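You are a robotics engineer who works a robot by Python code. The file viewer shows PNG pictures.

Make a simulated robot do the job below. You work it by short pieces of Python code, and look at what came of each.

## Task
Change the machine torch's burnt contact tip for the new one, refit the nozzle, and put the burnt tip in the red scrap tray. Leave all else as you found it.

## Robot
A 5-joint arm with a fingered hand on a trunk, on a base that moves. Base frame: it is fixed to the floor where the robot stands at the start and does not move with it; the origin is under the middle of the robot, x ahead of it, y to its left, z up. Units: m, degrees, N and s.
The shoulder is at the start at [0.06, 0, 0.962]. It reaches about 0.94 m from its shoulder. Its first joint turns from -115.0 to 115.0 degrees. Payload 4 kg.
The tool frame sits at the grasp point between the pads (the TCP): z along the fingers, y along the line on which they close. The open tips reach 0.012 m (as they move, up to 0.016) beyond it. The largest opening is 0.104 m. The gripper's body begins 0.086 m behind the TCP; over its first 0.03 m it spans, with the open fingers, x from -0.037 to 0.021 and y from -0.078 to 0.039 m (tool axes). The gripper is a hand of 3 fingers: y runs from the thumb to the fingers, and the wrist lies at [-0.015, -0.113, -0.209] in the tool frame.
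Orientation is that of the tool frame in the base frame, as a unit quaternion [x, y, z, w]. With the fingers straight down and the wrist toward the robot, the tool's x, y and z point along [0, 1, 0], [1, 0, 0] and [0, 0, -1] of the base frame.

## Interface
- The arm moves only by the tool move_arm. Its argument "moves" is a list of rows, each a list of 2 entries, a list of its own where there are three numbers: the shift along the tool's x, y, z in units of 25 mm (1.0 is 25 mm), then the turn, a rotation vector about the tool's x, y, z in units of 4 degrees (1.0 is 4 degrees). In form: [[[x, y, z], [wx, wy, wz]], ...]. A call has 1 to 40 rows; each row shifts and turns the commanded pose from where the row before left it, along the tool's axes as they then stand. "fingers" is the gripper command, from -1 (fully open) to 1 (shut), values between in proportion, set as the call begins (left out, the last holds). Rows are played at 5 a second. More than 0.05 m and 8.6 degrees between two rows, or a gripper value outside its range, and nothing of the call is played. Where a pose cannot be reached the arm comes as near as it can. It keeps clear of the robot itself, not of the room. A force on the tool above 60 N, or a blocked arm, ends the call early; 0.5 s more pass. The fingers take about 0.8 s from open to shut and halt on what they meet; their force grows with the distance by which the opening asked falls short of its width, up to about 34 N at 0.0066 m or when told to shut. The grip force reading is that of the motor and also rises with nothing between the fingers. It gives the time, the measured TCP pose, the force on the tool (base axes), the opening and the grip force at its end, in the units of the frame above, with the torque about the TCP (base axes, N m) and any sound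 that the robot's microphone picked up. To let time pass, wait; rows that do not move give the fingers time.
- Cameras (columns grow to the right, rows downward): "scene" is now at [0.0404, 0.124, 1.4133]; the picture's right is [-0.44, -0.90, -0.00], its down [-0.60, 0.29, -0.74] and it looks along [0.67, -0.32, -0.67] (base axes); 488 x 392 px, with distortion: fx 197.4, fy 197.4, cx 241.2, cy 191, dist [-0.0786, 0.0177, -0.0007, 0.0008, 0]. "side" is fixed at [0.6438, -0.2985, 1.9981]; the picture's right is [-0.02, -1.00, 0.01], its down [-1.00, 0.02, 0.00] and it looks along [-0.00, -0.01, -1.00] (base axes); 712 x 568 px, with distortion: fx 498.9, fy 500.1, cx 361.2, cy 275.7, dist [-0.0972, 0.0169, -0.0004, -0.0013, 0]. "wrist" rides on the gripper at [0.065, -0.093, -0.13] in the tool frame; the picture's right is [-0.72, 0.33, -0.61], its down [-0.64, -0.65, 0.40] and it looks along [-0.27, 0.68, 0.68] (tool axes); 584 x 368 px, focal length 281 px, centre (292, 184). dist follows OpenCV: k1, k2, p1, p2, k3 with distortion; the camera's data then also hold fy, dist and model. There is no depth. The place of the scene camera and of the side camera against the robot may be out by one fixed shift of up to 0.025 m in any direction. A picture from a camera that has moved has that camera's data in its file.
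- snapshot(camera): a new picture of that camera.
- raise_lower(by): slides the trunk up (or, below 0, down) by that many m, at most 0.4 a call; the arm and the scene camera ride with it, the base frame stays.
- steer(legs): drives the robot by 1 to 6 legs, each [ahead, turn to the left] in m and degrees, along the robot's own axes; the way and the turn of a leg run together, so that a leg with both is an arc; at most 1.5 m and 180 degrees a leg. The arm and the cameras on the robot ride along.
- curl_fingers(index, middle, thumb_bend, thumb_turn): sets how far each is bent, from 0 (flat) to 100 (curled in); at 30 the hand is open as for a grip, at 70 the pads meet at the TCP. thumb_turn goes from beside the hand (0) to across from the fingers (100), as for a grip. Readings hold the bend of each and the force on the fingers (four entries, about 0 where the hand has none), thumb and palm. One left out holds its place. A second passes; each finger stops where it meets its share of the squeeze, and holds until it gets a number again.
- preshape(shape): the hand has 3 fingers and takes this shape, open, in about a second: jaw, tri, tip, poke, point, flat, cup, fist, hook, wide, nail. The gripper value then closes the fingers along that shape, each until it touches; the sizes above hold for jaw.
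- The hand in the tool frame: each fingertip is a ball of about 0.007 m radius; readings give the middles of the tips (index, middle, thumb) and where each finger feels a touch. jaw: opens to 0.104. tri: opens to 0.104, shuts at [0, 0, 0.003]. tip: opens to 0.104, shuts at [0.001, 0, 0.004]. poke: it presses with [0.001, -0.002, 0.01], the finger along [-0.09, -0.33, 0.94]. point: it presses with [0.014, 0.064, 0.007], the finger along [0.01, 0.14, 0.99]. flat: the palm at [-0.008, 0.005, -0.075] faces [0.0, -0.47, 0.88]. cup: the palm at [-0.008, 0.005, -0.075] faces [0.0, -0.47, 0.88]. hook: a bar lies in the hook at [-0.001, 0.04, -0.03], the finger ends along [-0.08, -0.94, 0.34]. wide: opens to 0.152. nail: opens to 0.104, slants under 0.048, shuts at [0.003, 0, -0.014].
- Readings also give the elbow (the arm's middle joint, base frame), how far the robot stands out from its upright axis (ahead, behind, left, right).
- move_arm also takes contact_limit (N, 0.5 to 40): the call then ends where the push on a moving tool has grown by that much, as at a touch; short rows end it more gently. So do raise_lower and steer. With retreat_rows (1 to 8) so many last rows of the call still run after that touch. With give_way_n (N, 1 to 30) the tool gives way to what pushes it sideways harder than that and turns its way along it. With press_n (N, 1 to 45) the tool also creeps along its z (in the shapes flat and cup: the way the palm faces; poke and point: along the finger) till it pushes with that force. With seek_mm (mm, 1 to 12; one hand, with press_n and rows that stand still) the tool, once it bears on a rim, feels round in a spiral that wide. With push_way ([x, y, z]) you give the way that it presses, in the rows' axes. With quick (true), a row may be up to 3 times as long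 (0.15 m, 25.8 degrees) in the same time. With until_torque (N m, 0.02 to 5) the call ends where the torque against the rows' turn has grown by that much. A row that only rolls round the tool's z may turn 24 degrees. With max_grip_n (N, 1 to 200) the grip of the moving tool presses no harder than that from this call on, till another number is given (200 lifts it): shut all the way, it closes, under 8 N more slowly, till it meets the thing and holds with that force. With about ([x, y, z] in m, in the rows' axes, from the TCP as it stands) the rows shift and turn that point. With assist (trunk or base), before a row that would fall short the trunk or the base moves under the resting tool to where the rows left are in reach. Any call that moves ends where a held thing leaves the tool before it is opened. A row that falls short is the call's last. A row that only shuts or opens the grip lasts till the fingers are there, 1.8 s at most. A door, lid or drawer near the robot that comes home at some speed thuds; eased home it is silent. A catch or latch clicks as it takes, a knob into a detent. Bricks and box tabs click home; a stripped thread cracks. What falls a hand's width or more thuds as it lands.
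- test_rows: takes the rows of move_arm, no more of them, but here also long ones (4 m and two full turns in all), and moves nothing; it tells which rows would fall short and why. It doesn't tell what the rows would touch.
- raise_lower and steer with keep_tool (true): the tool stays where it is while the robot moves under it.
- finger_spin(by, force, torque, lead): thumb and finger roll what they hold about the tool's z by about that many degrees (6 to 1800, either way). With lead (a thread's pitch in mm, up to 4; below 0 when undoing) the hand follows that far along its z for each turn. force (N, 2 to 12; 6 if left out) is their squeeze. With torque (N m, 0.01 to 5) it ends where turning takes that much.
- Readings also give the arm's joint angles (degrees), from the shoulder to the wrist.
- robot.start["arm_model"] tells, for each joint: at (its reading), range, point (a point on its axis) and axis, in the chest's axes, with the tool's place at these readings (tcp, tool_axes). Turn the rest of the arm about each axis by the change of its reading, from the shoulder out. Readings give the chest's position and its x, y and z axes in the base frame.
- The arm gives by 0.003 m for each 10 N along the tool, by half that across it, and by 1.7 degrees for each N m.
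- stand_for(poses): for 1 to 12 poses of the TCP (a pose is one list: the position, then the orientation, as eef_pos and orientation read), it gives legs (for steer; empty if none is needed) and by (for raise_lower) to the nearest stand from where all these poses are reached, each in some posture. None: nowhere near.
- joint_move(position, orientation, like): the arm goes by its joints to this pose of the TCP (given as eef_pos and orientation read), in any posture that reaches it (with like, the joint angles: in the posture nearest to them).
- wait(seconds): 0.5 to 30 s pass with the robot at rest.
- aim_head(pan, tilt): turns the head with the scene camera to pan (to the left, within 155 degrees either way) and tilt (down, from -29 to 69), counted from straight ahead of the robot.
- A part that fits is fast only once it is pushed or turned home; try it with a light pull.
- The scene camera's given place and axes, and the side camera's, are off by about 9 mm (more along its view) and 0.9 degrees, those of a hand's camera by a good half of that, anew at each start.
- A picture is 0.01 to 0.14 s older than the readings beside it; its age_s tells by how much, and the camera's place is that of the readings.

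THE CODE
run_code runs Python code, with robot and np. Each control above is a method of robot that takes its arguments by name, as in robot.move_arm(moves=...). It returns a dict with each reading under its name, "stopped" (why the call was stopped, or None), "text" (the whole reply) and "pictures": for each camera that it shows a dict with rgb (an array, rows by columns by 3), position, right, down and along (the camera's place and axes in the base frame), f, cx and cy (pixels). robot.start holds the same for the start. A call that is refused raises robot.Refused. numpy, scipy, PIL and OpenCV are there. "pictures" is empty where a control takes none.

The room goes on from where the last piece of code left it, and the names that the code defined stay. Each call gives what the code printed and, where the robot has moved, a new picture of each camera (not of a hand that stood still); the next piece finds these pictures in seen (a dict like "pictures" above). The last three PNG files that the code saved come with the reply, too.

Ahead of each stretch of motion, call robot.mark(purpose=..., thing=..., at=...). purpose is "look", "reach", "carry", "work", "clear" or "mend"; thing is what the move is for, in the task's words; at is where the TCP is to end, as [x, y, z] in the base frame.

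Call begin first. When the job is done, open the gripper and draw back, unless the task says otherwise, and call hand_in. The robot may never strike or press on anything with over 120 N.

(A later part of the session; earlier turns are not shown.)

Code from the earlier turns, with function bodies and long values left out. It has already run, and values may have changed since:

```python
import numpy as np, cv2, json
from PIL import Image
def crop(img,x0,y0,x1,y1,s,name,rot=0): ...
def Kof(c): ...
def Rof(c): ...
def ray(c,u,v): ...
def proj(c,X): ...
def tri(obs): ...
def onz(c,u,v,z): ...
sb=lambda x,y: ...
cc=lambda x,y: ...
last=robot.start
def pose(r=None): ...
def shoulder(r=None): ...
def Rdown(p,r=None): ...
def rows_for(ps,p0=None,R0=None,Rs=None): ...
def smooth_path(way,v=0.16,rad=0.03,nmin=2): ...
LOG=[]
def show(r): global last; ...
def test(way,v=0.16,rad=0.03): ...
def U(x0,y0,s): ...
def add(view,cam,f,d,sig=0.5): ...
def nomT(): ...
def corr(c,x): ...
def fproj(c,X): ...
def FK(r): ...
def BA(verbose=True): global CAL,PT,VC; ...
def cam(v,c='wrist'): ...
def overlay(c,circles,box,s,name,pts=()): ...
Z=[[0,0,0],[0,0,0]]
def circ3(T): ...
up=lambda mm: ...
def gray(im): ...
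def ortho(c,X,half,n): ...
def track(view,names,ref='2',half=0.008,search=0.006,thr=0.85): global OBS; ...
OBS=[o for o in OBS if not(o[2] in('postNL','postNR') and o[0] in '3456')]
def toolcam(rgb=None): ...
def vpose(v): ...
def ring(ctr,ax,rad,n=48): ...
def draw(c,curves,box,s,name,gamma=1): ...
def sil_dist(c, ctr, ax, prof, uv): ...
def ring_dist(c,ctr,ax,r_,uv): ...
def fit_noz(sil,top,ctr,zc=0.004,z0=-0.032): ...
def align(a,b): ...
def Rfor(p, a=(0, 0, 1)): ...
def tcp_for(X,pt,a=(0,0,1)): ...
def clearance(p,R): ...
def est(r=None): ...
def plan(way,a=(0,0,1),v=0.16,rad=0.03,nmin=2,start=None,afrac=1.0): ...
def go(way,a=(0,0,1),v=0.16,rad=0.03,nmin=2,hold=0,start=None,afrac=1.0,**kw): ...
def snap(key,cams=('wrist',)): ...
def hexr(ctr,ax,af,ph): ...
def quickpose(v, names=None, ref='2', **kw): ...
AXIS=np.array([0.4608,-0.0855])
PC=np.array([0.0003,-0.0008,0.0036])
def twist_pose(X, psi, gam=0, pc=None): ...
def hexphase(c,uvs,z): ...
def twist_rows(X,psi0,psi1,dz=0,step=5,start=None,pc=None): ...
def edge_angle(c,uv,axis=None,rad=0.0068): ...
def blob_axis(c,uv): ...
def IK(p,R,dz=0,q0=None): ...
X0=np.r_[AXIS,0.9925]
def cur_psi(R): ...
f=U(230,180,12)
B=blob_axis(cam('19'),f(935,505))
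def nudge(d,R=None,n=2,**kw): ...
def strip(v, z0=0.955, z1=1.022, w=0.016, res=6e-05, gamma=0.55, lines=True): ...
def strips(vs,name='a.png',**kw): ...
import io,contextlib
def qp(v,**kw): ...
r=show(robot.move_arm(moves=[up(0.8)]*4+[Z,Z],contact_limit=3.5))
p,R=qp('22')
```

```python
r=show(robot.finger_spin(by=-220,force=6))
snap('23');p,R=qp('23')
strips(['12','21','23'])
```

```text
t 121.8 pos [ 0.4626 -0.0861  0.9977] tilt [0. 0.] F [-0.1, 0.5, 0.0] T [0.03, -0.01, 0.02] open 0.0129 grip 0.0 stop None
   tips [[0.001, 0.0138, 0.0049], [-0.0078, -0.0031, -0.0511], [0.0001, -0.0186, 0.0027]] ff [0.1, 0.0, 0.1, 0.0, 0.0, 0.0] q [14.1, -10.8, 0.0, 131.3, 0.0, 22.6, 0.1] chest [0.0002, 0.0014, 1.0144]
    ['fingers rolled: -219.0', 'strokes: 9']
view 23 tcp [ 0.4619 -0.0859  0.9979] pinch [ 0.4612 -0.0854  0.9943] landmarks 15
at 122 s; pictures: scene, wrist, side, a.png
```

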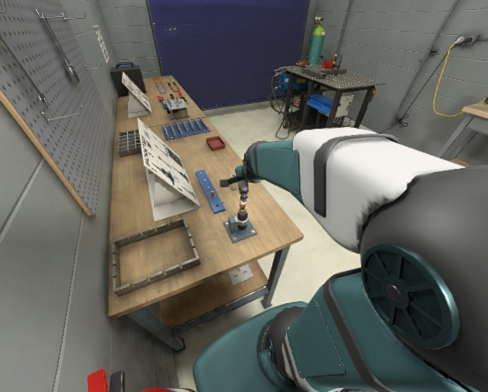

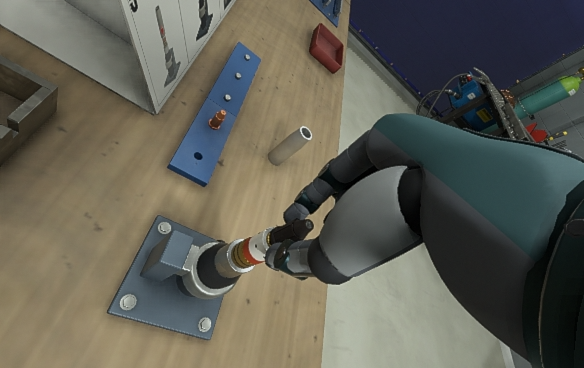

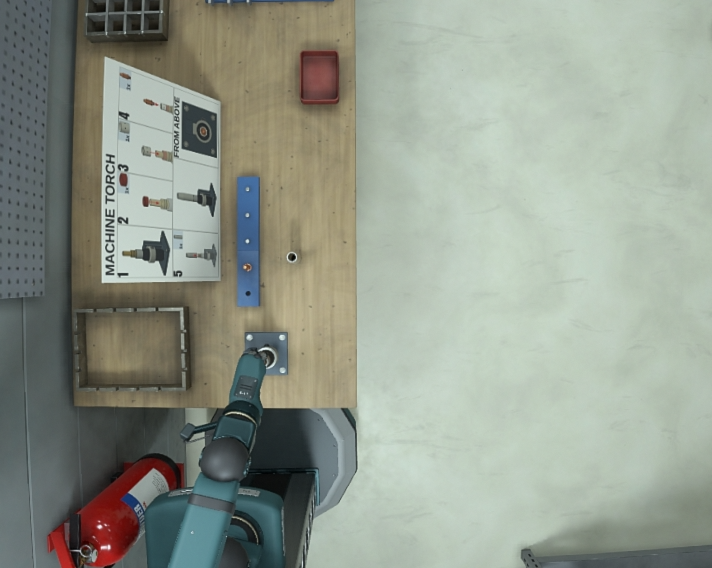

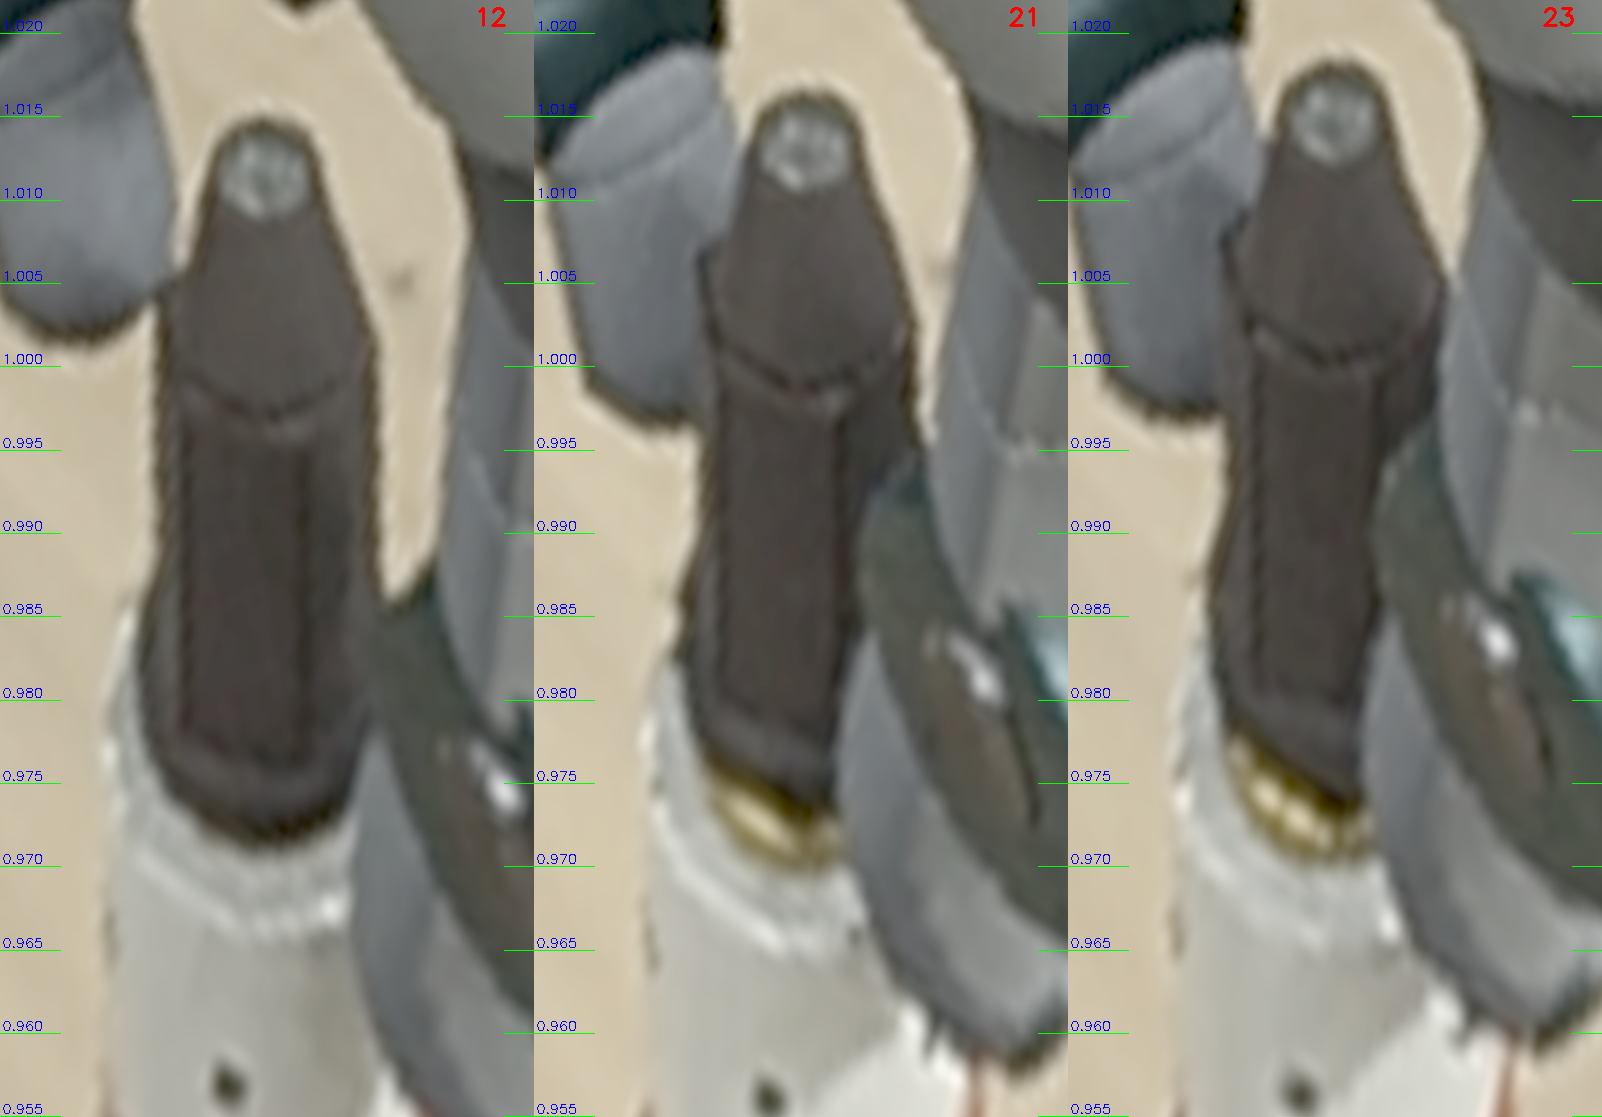

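```python
r=show(robot.move_arm(moves=[up(2.5)]))
r=show(robot.move_arm(moves=[Z],fingers=1,max_grip_n=6))
r=show(robot.move_arm(moves=[up(0.8)]*4+[Z,Z],contact_limit=3.5))
snap('24');p,R=qp('24')
strips(['12','23','24'])
```

```text
t 122.5 pos [ 0.4627 -0.0854  1.0005] tilt [0. 0.] F [0.1, 1.3, -0.4] T [-0.01, -0.04, 0.01] open 0.0169 grip 0.0 stop None
   tips [[0.0002, 0.0151, 0.0045], [-0.0093, -0.0035, -0.0463], [0.0005, -0.0167, 0.0029]] ff [0.0, 0.1, 0.0, 0.0, 0.0, 0.1] q [14.1, -11.1, 0.0, 131.0, 0.0, 23.1, 0.1] chest [0.0002, 0.0014, 1.0144]
    ["joints allow a turn about the tool's z of: [0.0, 0.0]"]
t 123.8 pos [ 0.4622 -0.0858  0.9999] tilt [0. 0.] F [-2.6, 0.9, 0.7] T [-0.01, 0.01, -0.01] open 0.0096 grip 4.2 stop None
   tips [[0.0003, 0.0111, 0.0037], [-0.0093, -0.0032, -0.0513], [-0.0004, -0.0129, 0.0032]] ff [3.3, 0.0, 0.1, 0.0, 5.5, 0.1] q [14.1, -11.1, 0.0, 131.1, 0.0, 23.0, 0.1] chest [-0.0, 0.0014, 1.0143]
    ['mean force: [-1.6, 0.01, 0.21]', 'touch: [[-0.0008, 0.0059, 0.0047], -, [0.0011, -0.0085, 0.0026]]', "joints allow a turn about the tool's z of: [0.0, 0.0]"]
t 125.5 pos [ 0.4621 -0.0844  1.0012] tilt [0.02 0.16] F [-1.2, -0.4, -0.6] T [0.02, 0.02, 0.03] open 0.0092 grip 6.1 stop stopped in row 6: the force on the tool changed by as much as was asked; the commanded pose now lies on the row's line, as far along as the tool got
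   tips [[0.0009, 0.0101, 0.0034], [-0.0077, -0.0021, -0.0585], [-0.0002, -0.0142, 0.0033]] ff [3.9, 0.0, 0.1, 0.1, 5.6, 0.0] q [14.1, -11.1, 0.0, 131.0, 0.0, 23.1, 0.1] chest [0.0001, 0.0014, 1.0144]
    ['mean force: [-2.13, 0.4, -3.17]', 'touch: [[-0.0009, 0.005, 0.0025], -, [0.0023, -0.0084, 0.0027]]', "joints allow a turn about the tool's z of: [0.0, 0.0]", "stopped in row 6: the force on the tool changed by as much as was asked; the commanded pose now lies on the row's line, as far along as the tool got"]
view 24 tcp [ 0.4619 -0.0853  1.0019] pinch [ 0.4612 -0.0848  0.9983] landmarks 15
at 126 s; pictures: scene, wrist, side, a.png
```

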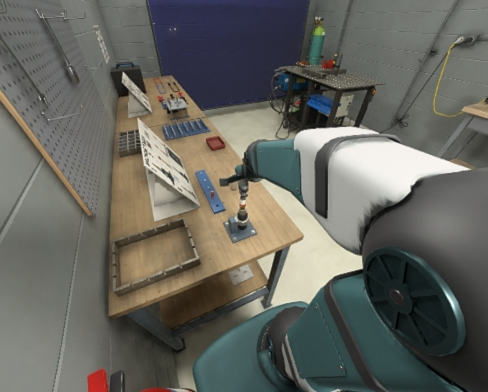

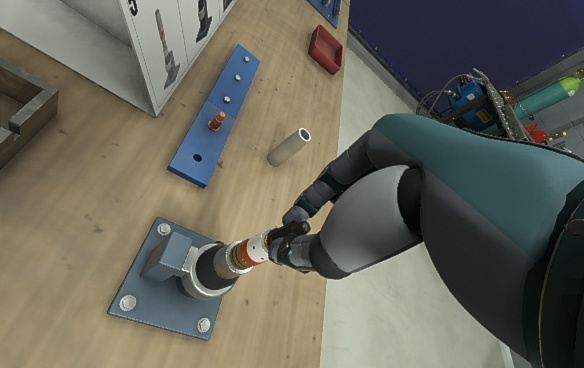

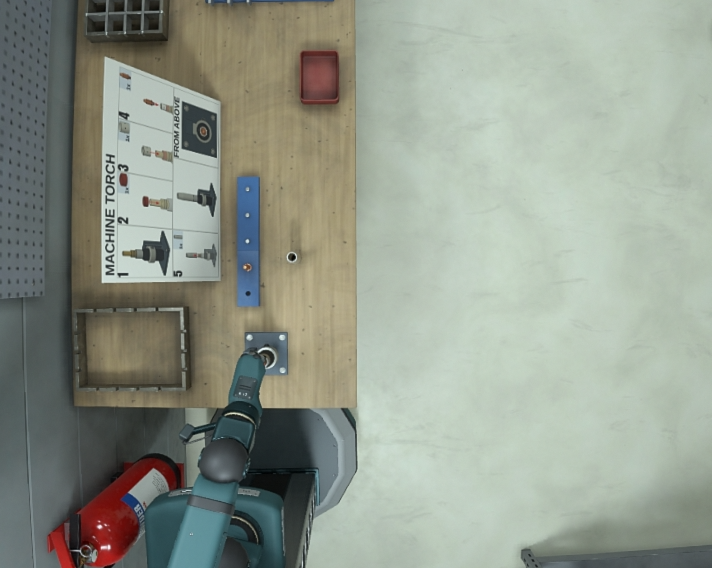

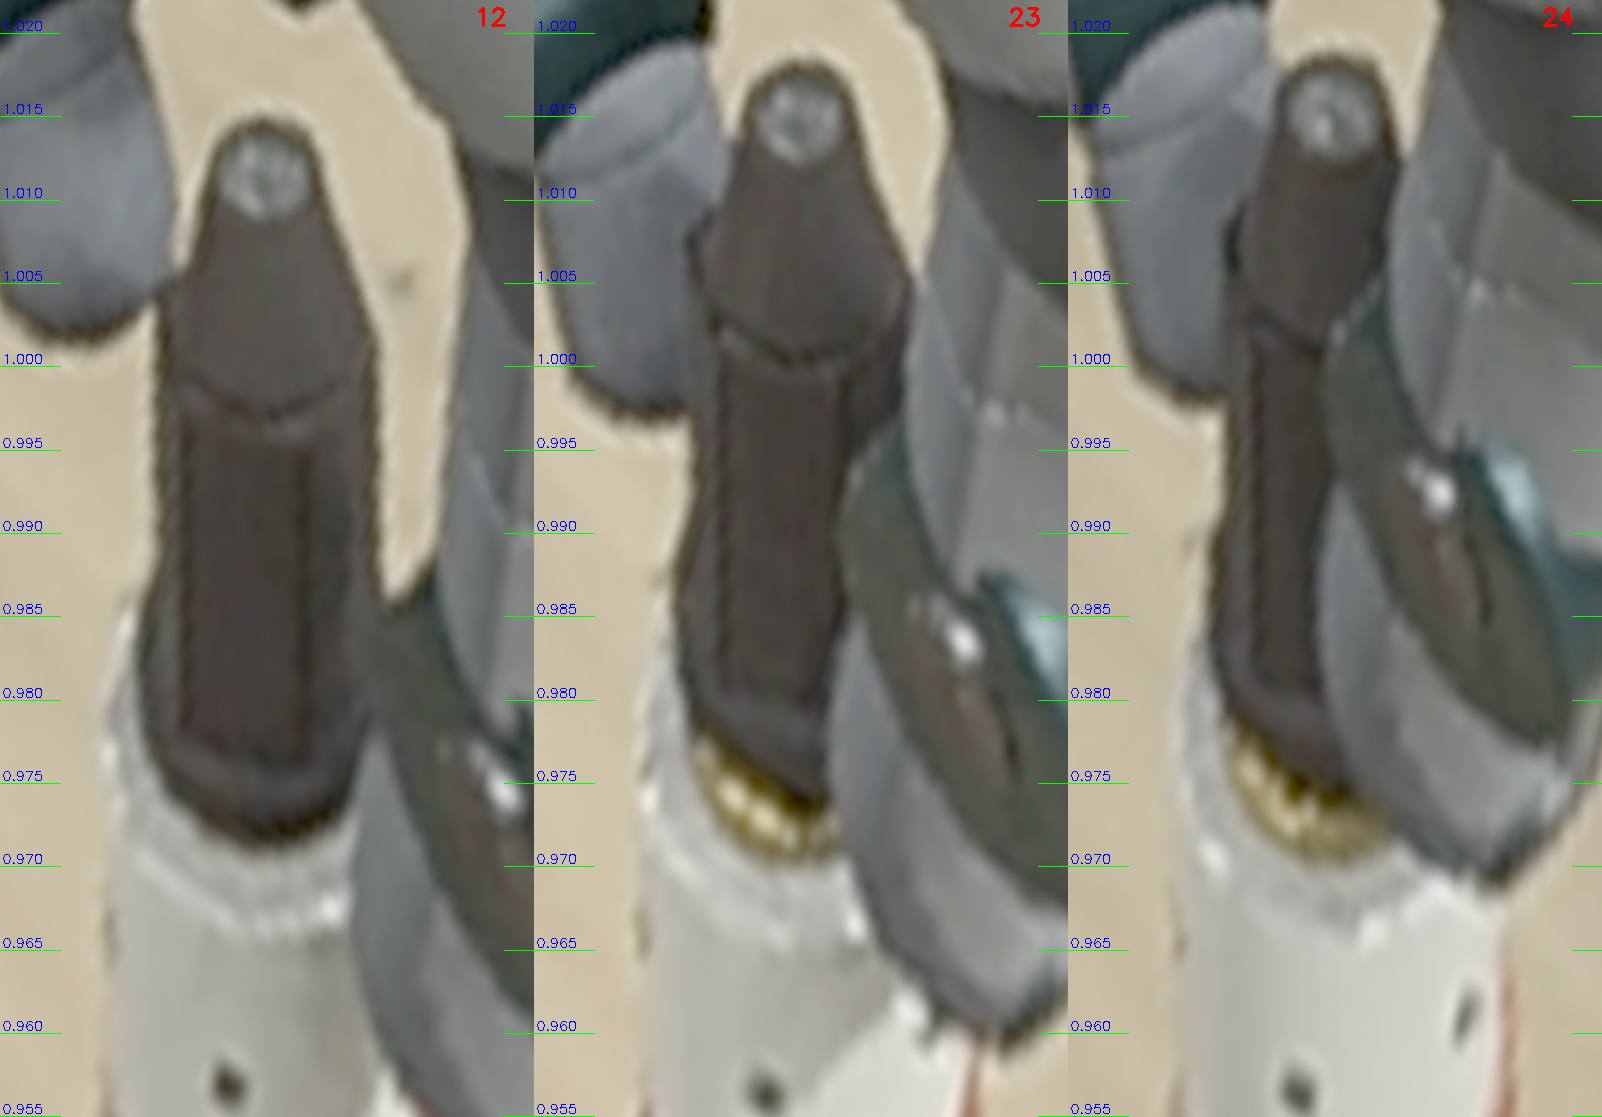

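```python
r=show(robot.finger_spin(by=-170,force=6))
snap('25');p,R=qp('25')
strips(['12','24','25'])
```

```text
t 140.2 pos [ 0.4623 -0.0845  1.0016] tilt [0.02 0.16] F [-0.2, 0.7, 0.0] T [0.0, 0.02, 0.01] open 0.0171 grip 0.0 stop None
   tips [[0.0016, 0.0138, 0.004], [-0.008, -0.0026, -0.0505], [-0.0008, -0.0182, 0.0027]] ff [0.0, 0.0, 0.0, 0.0, 0.0, 0.0] q [14.1, -11.1, 0.0, 130.9, 0.0, 23.3, 0.1] chest [0.0002, 0.0014, 1.0144]
    ['fingers rolled: -170.0', 'strokes: 7']
view 25 tcp [ 0.4621 -0.0854  1.0022] pinch [ 0.4614 -0.085   0.9986] landmarks 15
at 140 s; pictures: scene, wrist, side, a.png
```

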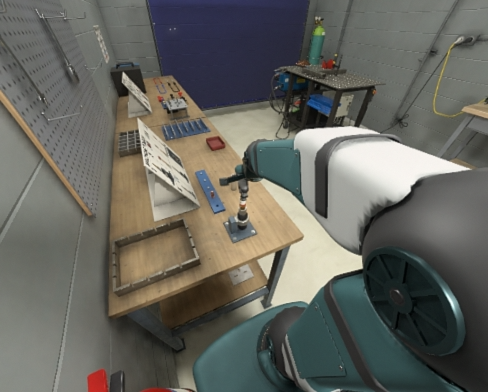

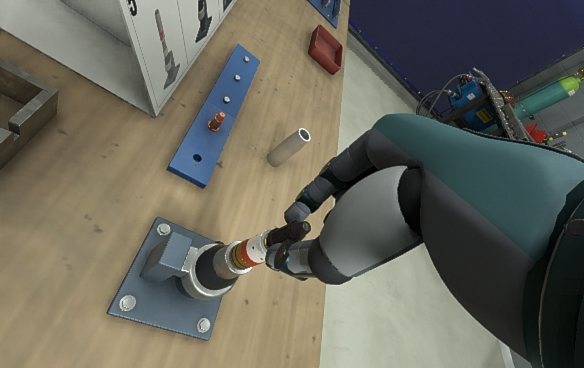

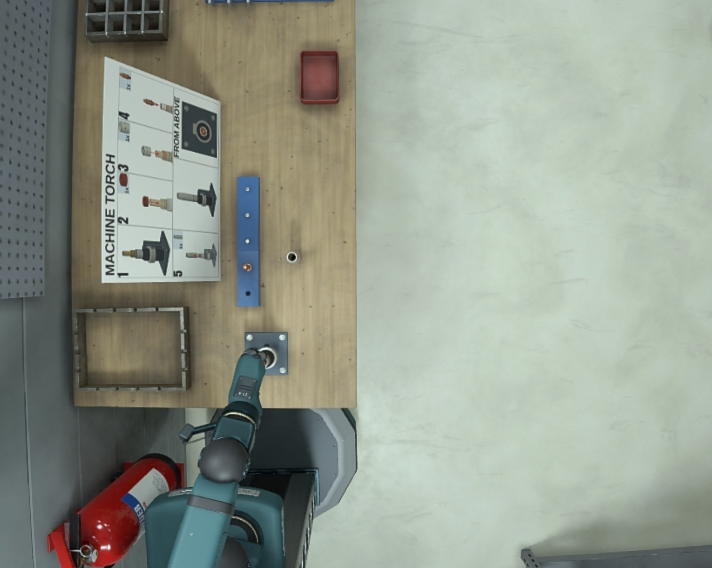

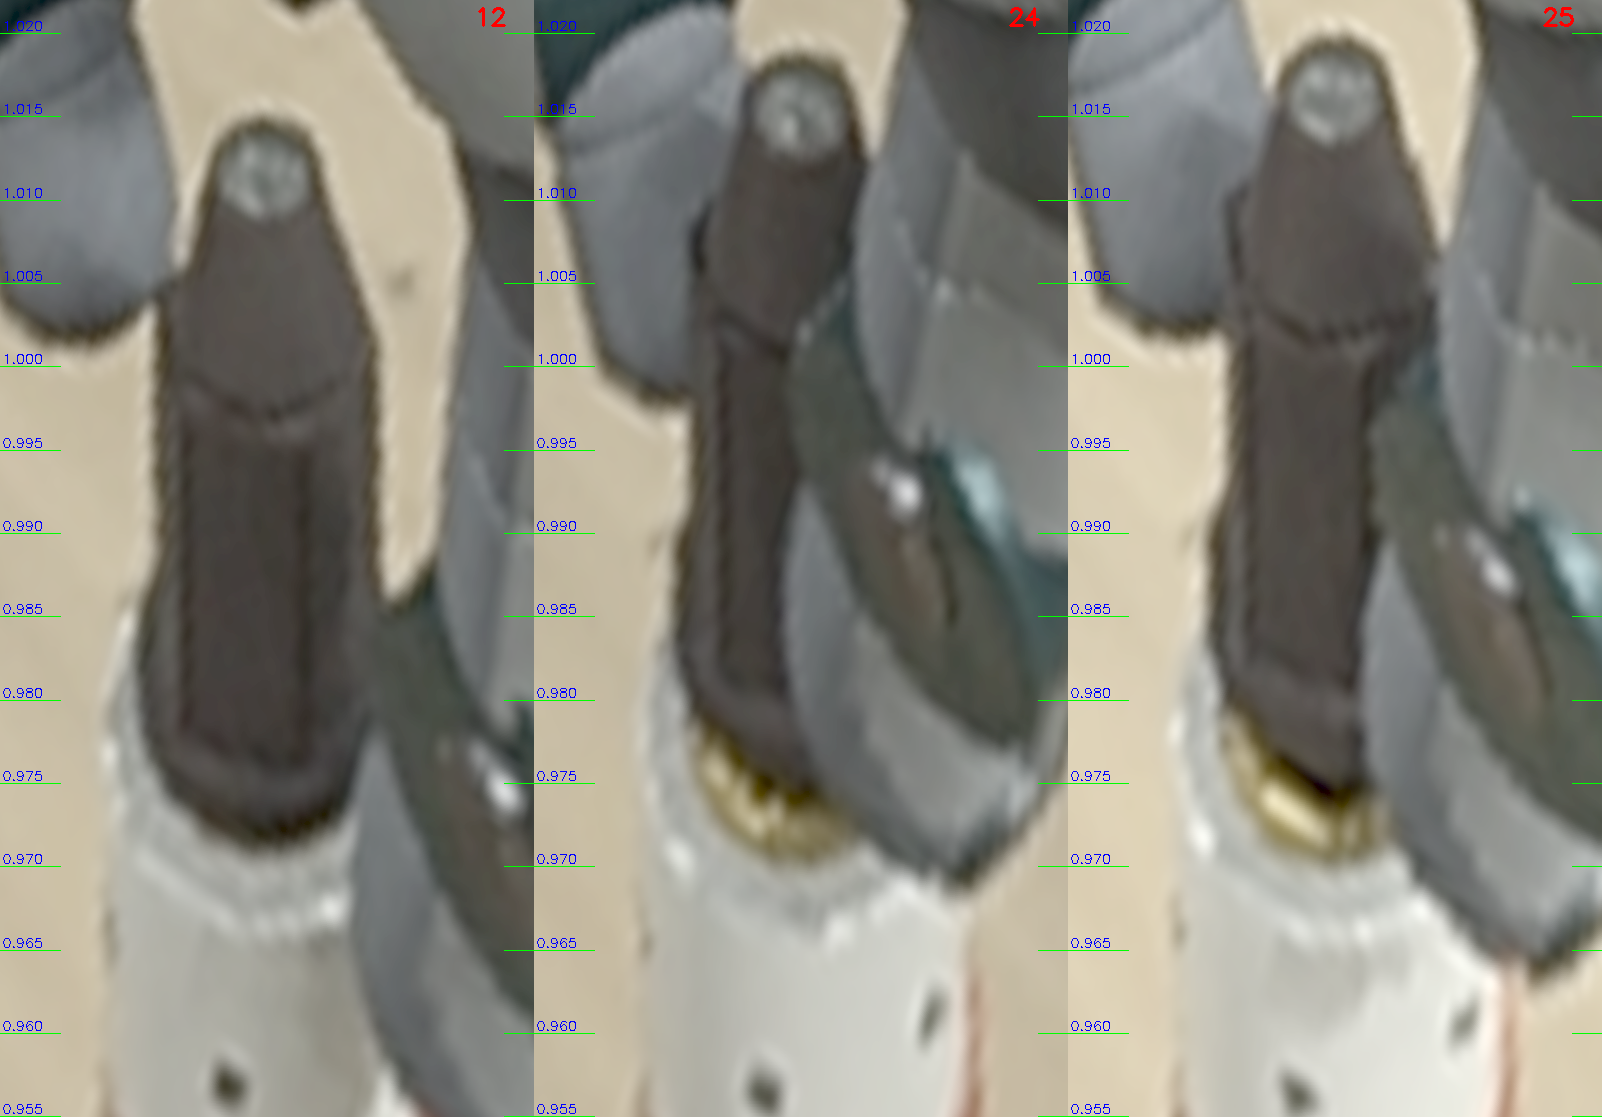

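```python
r=show(robot.move_arm(moves=[Z],fingers=1,max_grip_n=6))
r=show(robot.move_arm(moves=[up(0.8)]*4+[Z,Z],contact_limit=3.5))
snap('26');p,R=qp('26')
strips(['12','25','26'],z1=1.027,z0=0.96)
```

```text
t 141.3 pos [ 0.462  -0.0844  1.0015] tilt [0.02 0.16] F [-1.1, 0.4, 0.5] T [0.02, -0.03, 0.0] open 0.0072 grip 6.1 stop None
   tips [[0.0007, 0.0099, 0.0047], [-0.0092, -0.0039, -0.0498], [0.0, -0.0128, 0.0033]] ff [5.5, 0.1, 0.0, 0.1, 6.8, 0.0] q [14.1, -11.2, 0.0, 130.9, 0.0, 23.3, 0.1] chest [0.0001, 0.0014, 1.0144]
    ['mean force: [-0.53, 0.06, 0.08]', 'touch: [[0.0003, 0.0058, 0.0035], -, [-0.0002, -0.0071, 0.0026]]', "joints allow a turn about the tool's z of: [0.0, 0.0]"]
t 142.7 pos [ 0.4618 -0.0844  1.0017] tilt [0. 0.] F [-0.1, 0.6, 1.0] T [0.02, -0.07, 0.01] open 0.0071 grip 5.8 stop stopped in row 4: the force on the tool changed by as much as was asked; the commanded pose now lies on the row's line, as far along as the tool got
   tips [[0.0007, 0.0099, 0.0047], [-0.0086, -0.0017, -0.0586], [0.0, -0.0128, 0.0033]] ff [5.9, 0.0, 0.0, 0.0, 6.7, 0.1] q [14.1, -11.2, 0.0, 131.0, 0.0, 23.3, 0.1] chest [0.0002, 0.0014, 1.0144]
    ['touch: [[0.0008, 0.0053, 0.0037], -, [0.0001, -0.0075, 0.0022]]', "joints allow a turn about the tool's z of: [0.0, 0.0]", "stopped in row 4: the force on the tool changed by as much as was asked; the commanded pose now lies on the row's line, as far along as the tool got"]
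view 26 tcp [ 0.4615 -0.0853  1.0023] pinch [ 0.4608 -0.0848  0.9987] landmarks 15
at 143 s; pictures: scene, wrist, side, a.png
```

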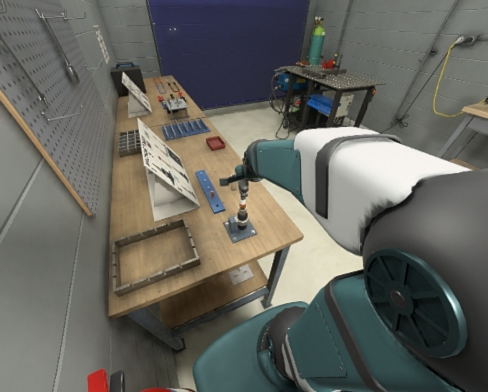

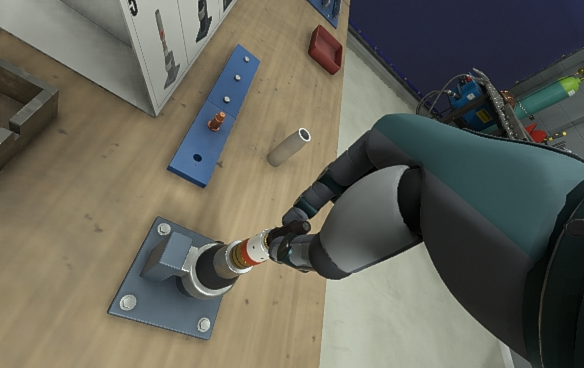

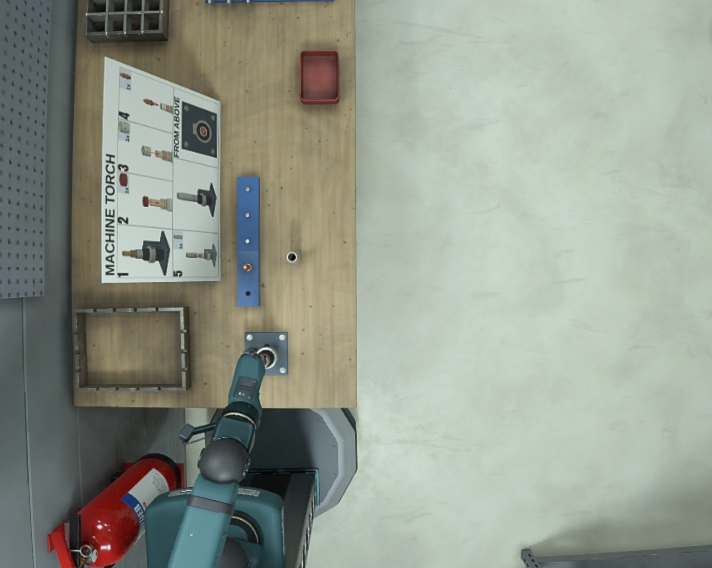

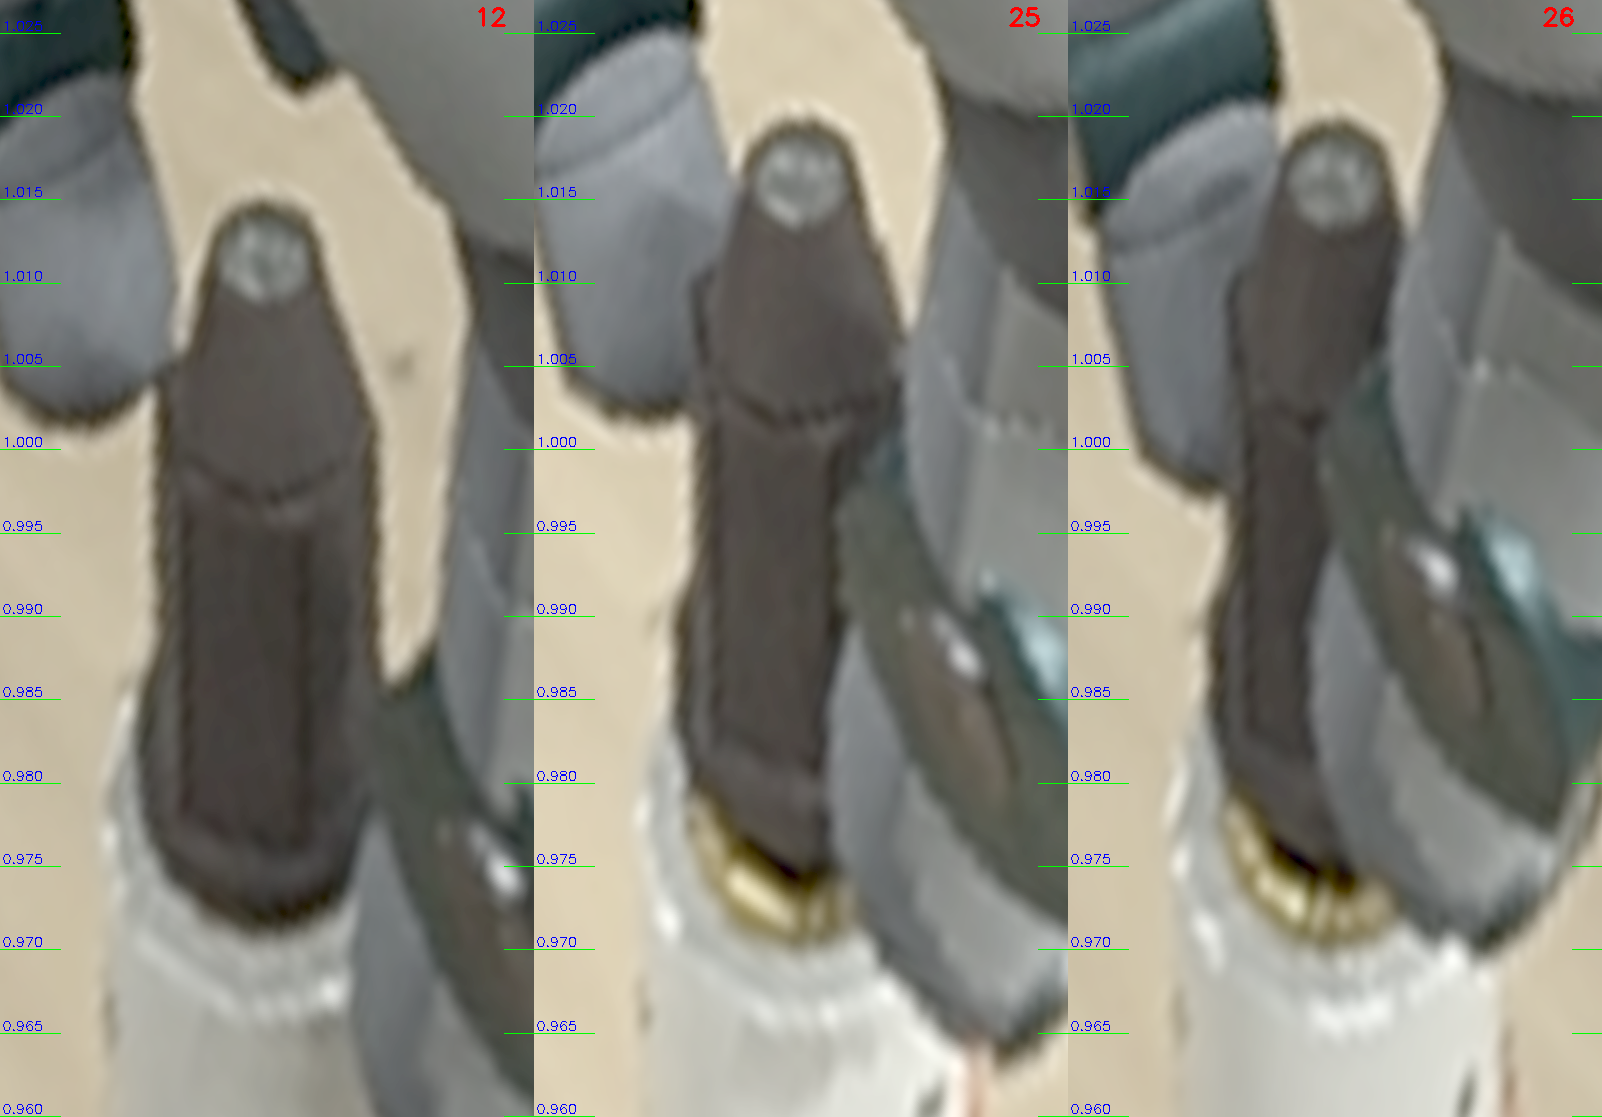

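```python
def short(r):
    global last
    last=r;LOG.append(r)
    print('t',r['clock'],r['eef_pos'],'F',r.get('mean force',r['wrist_force']),'open',r['opening'],'grip',r['grip_force'],'|',r['stopped'] and r['stopped'][:60],'|',[l for l in r['text'].split('\n') if l.split(':')[0] in('fingers rolled','strokes','heard','touch')])
    return r
vs=[]
for i in range(2):
    short(robot.finger_spin(by=-95,force=6))
    v='27%d'%i;snap(v);qp(v);vs.append(v)
    short(robot.move_arm(moves=[Z],fingers=1,max_grip_n=6))
    r=short(robot.move_arm(moves=[up(0.8)]*4+[Z,Z],contact_limit=3.5))
    if not r['stopped']: break
snap('28');qp('28')
strips((['25']+vs+['28'])[-3:],z1=1.027,z0=0.96)
```

```text
t 153.5 [0.4622, -0.084, 1.0015] F [-0.1, -0.6, -0.4] open 0.0167 grip 0.0 | None | ['fingers rolled: -93.0', 'strokes: 5']
view 270 tcp [ 0.4616 -0.0855  1.0022] pinch [ 0.4609 -0.085   0.9986] landmarks 15
t 154.4 [0.4622, -0.084, 1.0013] F [-0.04, 0.24, 0.14] open 0.0088 grip 5.9 | None | ['touch: [[-0.0002, 0.0051, 0.0031], -, [0.0009, -0.008, 0.0026]]']
t 155.9 [0.4618, -0.0848, 1.0021] F [-1.0, -0.2, -0.8] open 0.0054 grip 5.4 | stopped in row 5: the force on the tool changed by as much a | ['touch: [[-0.0001, 0.005, 0.0053], -, [0.0006, -0.0079, 0.0023]]']
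t 166.7 [0.4617, -0.0848, 1.0024] F [0.3, -0.2, -0.4] open 0.0135 grip 0.1 | None | ['fingers rolled: -95.0', 'strokes: 5']
view 271 tcp [ 0.4616 -0.0852  1.0031] pinch [ 0.4609 -0.0847  0.9995] landmarks 15
t 167.8 [0.4618, -0.0849, 1.0021] F [0.47, 0.07, 0.18] open 0.0047 grip 5.8 | None | ['touch: [[0.0001, 0.0046, 0.0048], -, [0.0011, -0.0078, 0.0031]]']
t 169.1 [0.4621, -0.0845, 1.0023] F [0.9, -0.5, -0.3] open 0.0046 grip 6.0 | stopped in row 4: the force on the tool changed by as much a | ['touch: [[-0.0001, 0.0047, 0.0055], -, [-0.0008, -0.0083, 0.0033]]']
view 28 tcp [ 0.462  -0.085   1.0029] pinch [ 0.4613 -0.0845  0.9993] landmarks 15
at 169 s; pictures: scene, wrist, side, a.png
```

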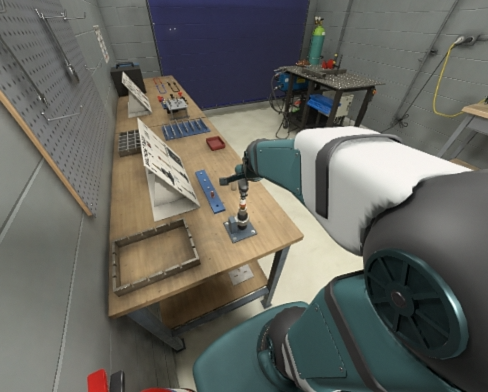

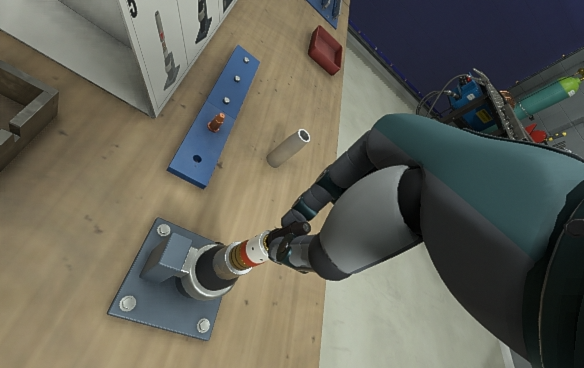

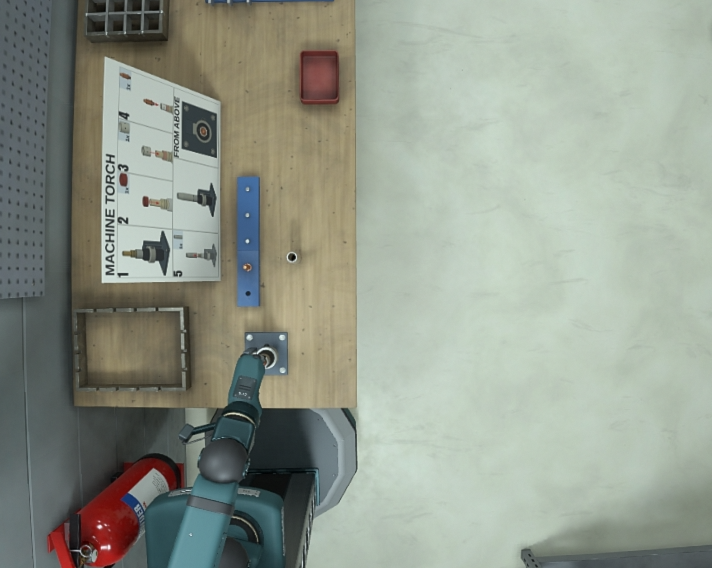

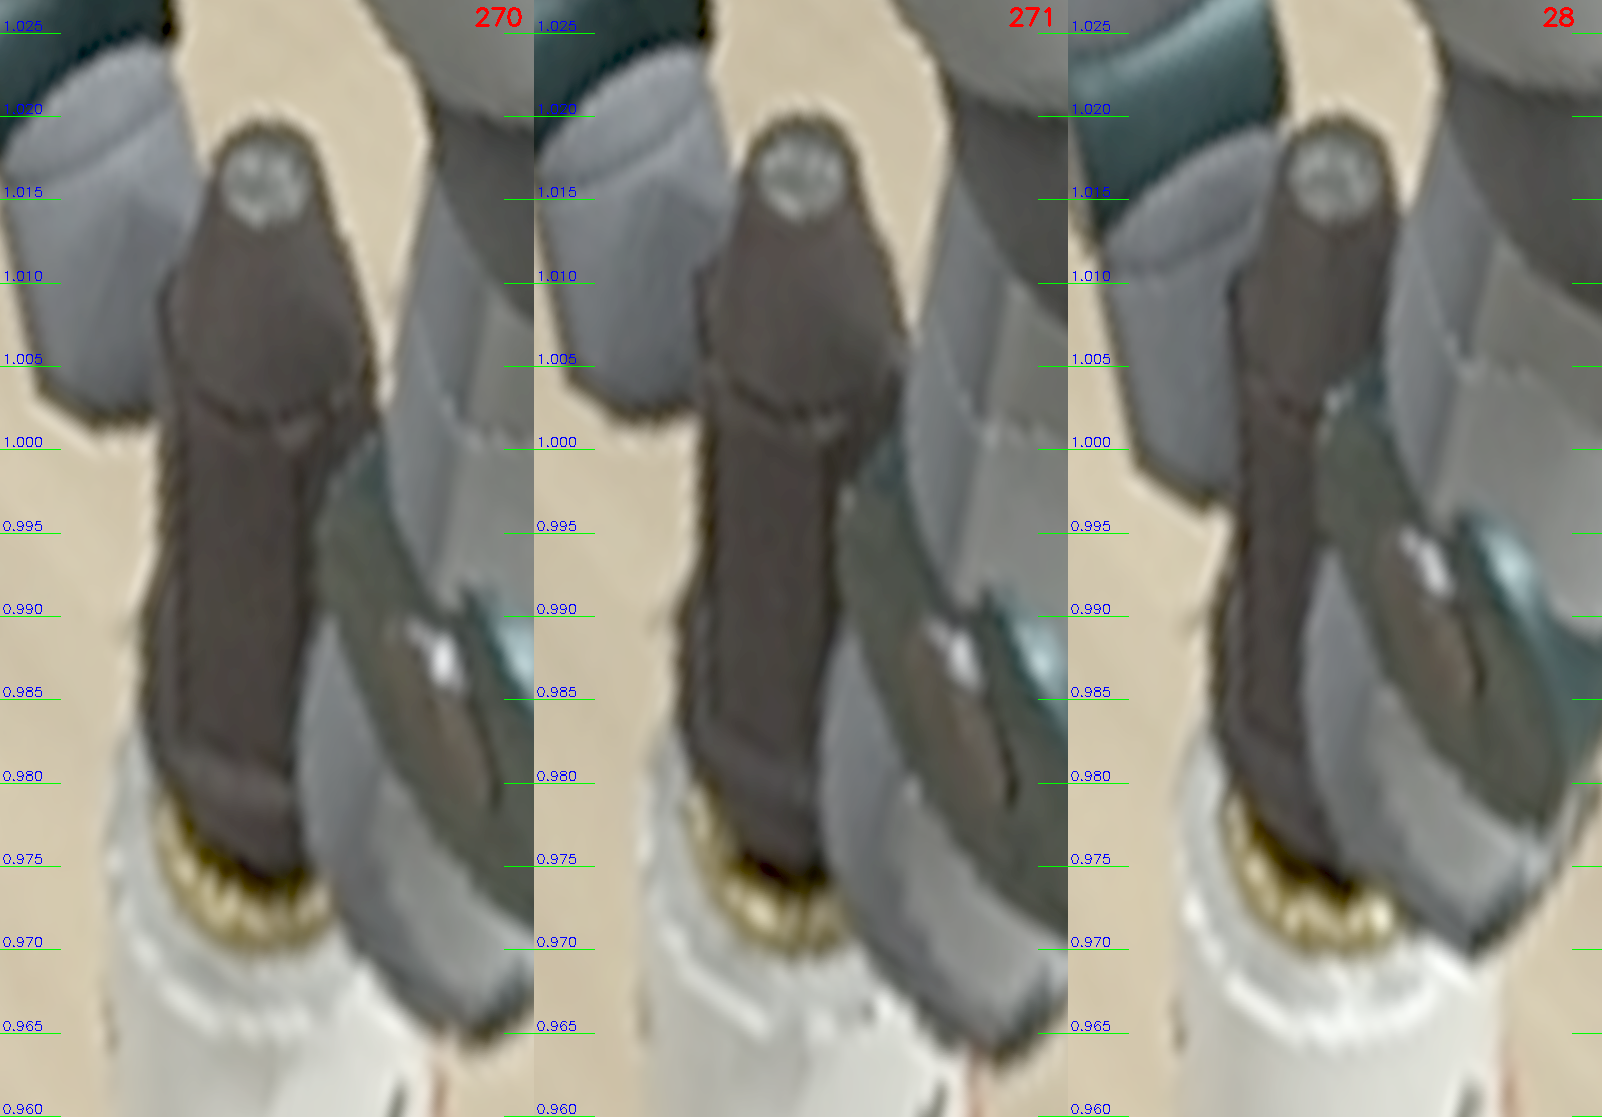

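```python
robot.mark(purpose="carry",thing="burnt contact tip",at=[0.462,-0.085,1.02])
r=show(robot.move_arm(moves=[Z]+[up(0.8)]*7+[Z,Z],contact_limit=8,max_grip_n=10))
snap('29');qp('29')
strips(['271','28','29'],z1=1.032,z0=0.965)
```

```text
t 171.3 pos [ 0.4628 -0.0859  1.0038] tilt [0. 0.] F [-0.5, -1.3, -2.0] T [-0.01, 0.03, -0.02] open 0.0046 grip 10.4 stop stopped in row 9: the force on the tool changed by as much as was asked; the commanded pose now lies on the row's line, as far along as the tool got
   tips [[0.0015, 0.0085, 0.0051], [-0.0092, -0.0033, -0.0588], [0.0003, -0.0126, 0.0029]] ff [9.9, 0.0, 0.1, 0.0, 10.0, 0.0] q [14.1, -11.4, 0.0, 130.8, 0.0, 23.5, 0.1] chest [0.0003, 0.0013, 1.0144]
    ['touch: [[0.0009, 0.0045, 0.005], -, [0.0014, -0.0089, 0.0025]]', "joints allow a turn about the tool's z of: [0.0, 0.0]", "stopped in row 9: the force on the tool changed by as much as was asked; the commanded pose now lies on the row's line, as far along as the tool got"]
view 29 tcp [ 0.4618 -0.0857  1.0037] pinch [ 0.4611 -0.0853  1.0001] landmarks 15
at 171 s; pictures: scene, wrist, side, a.png
```

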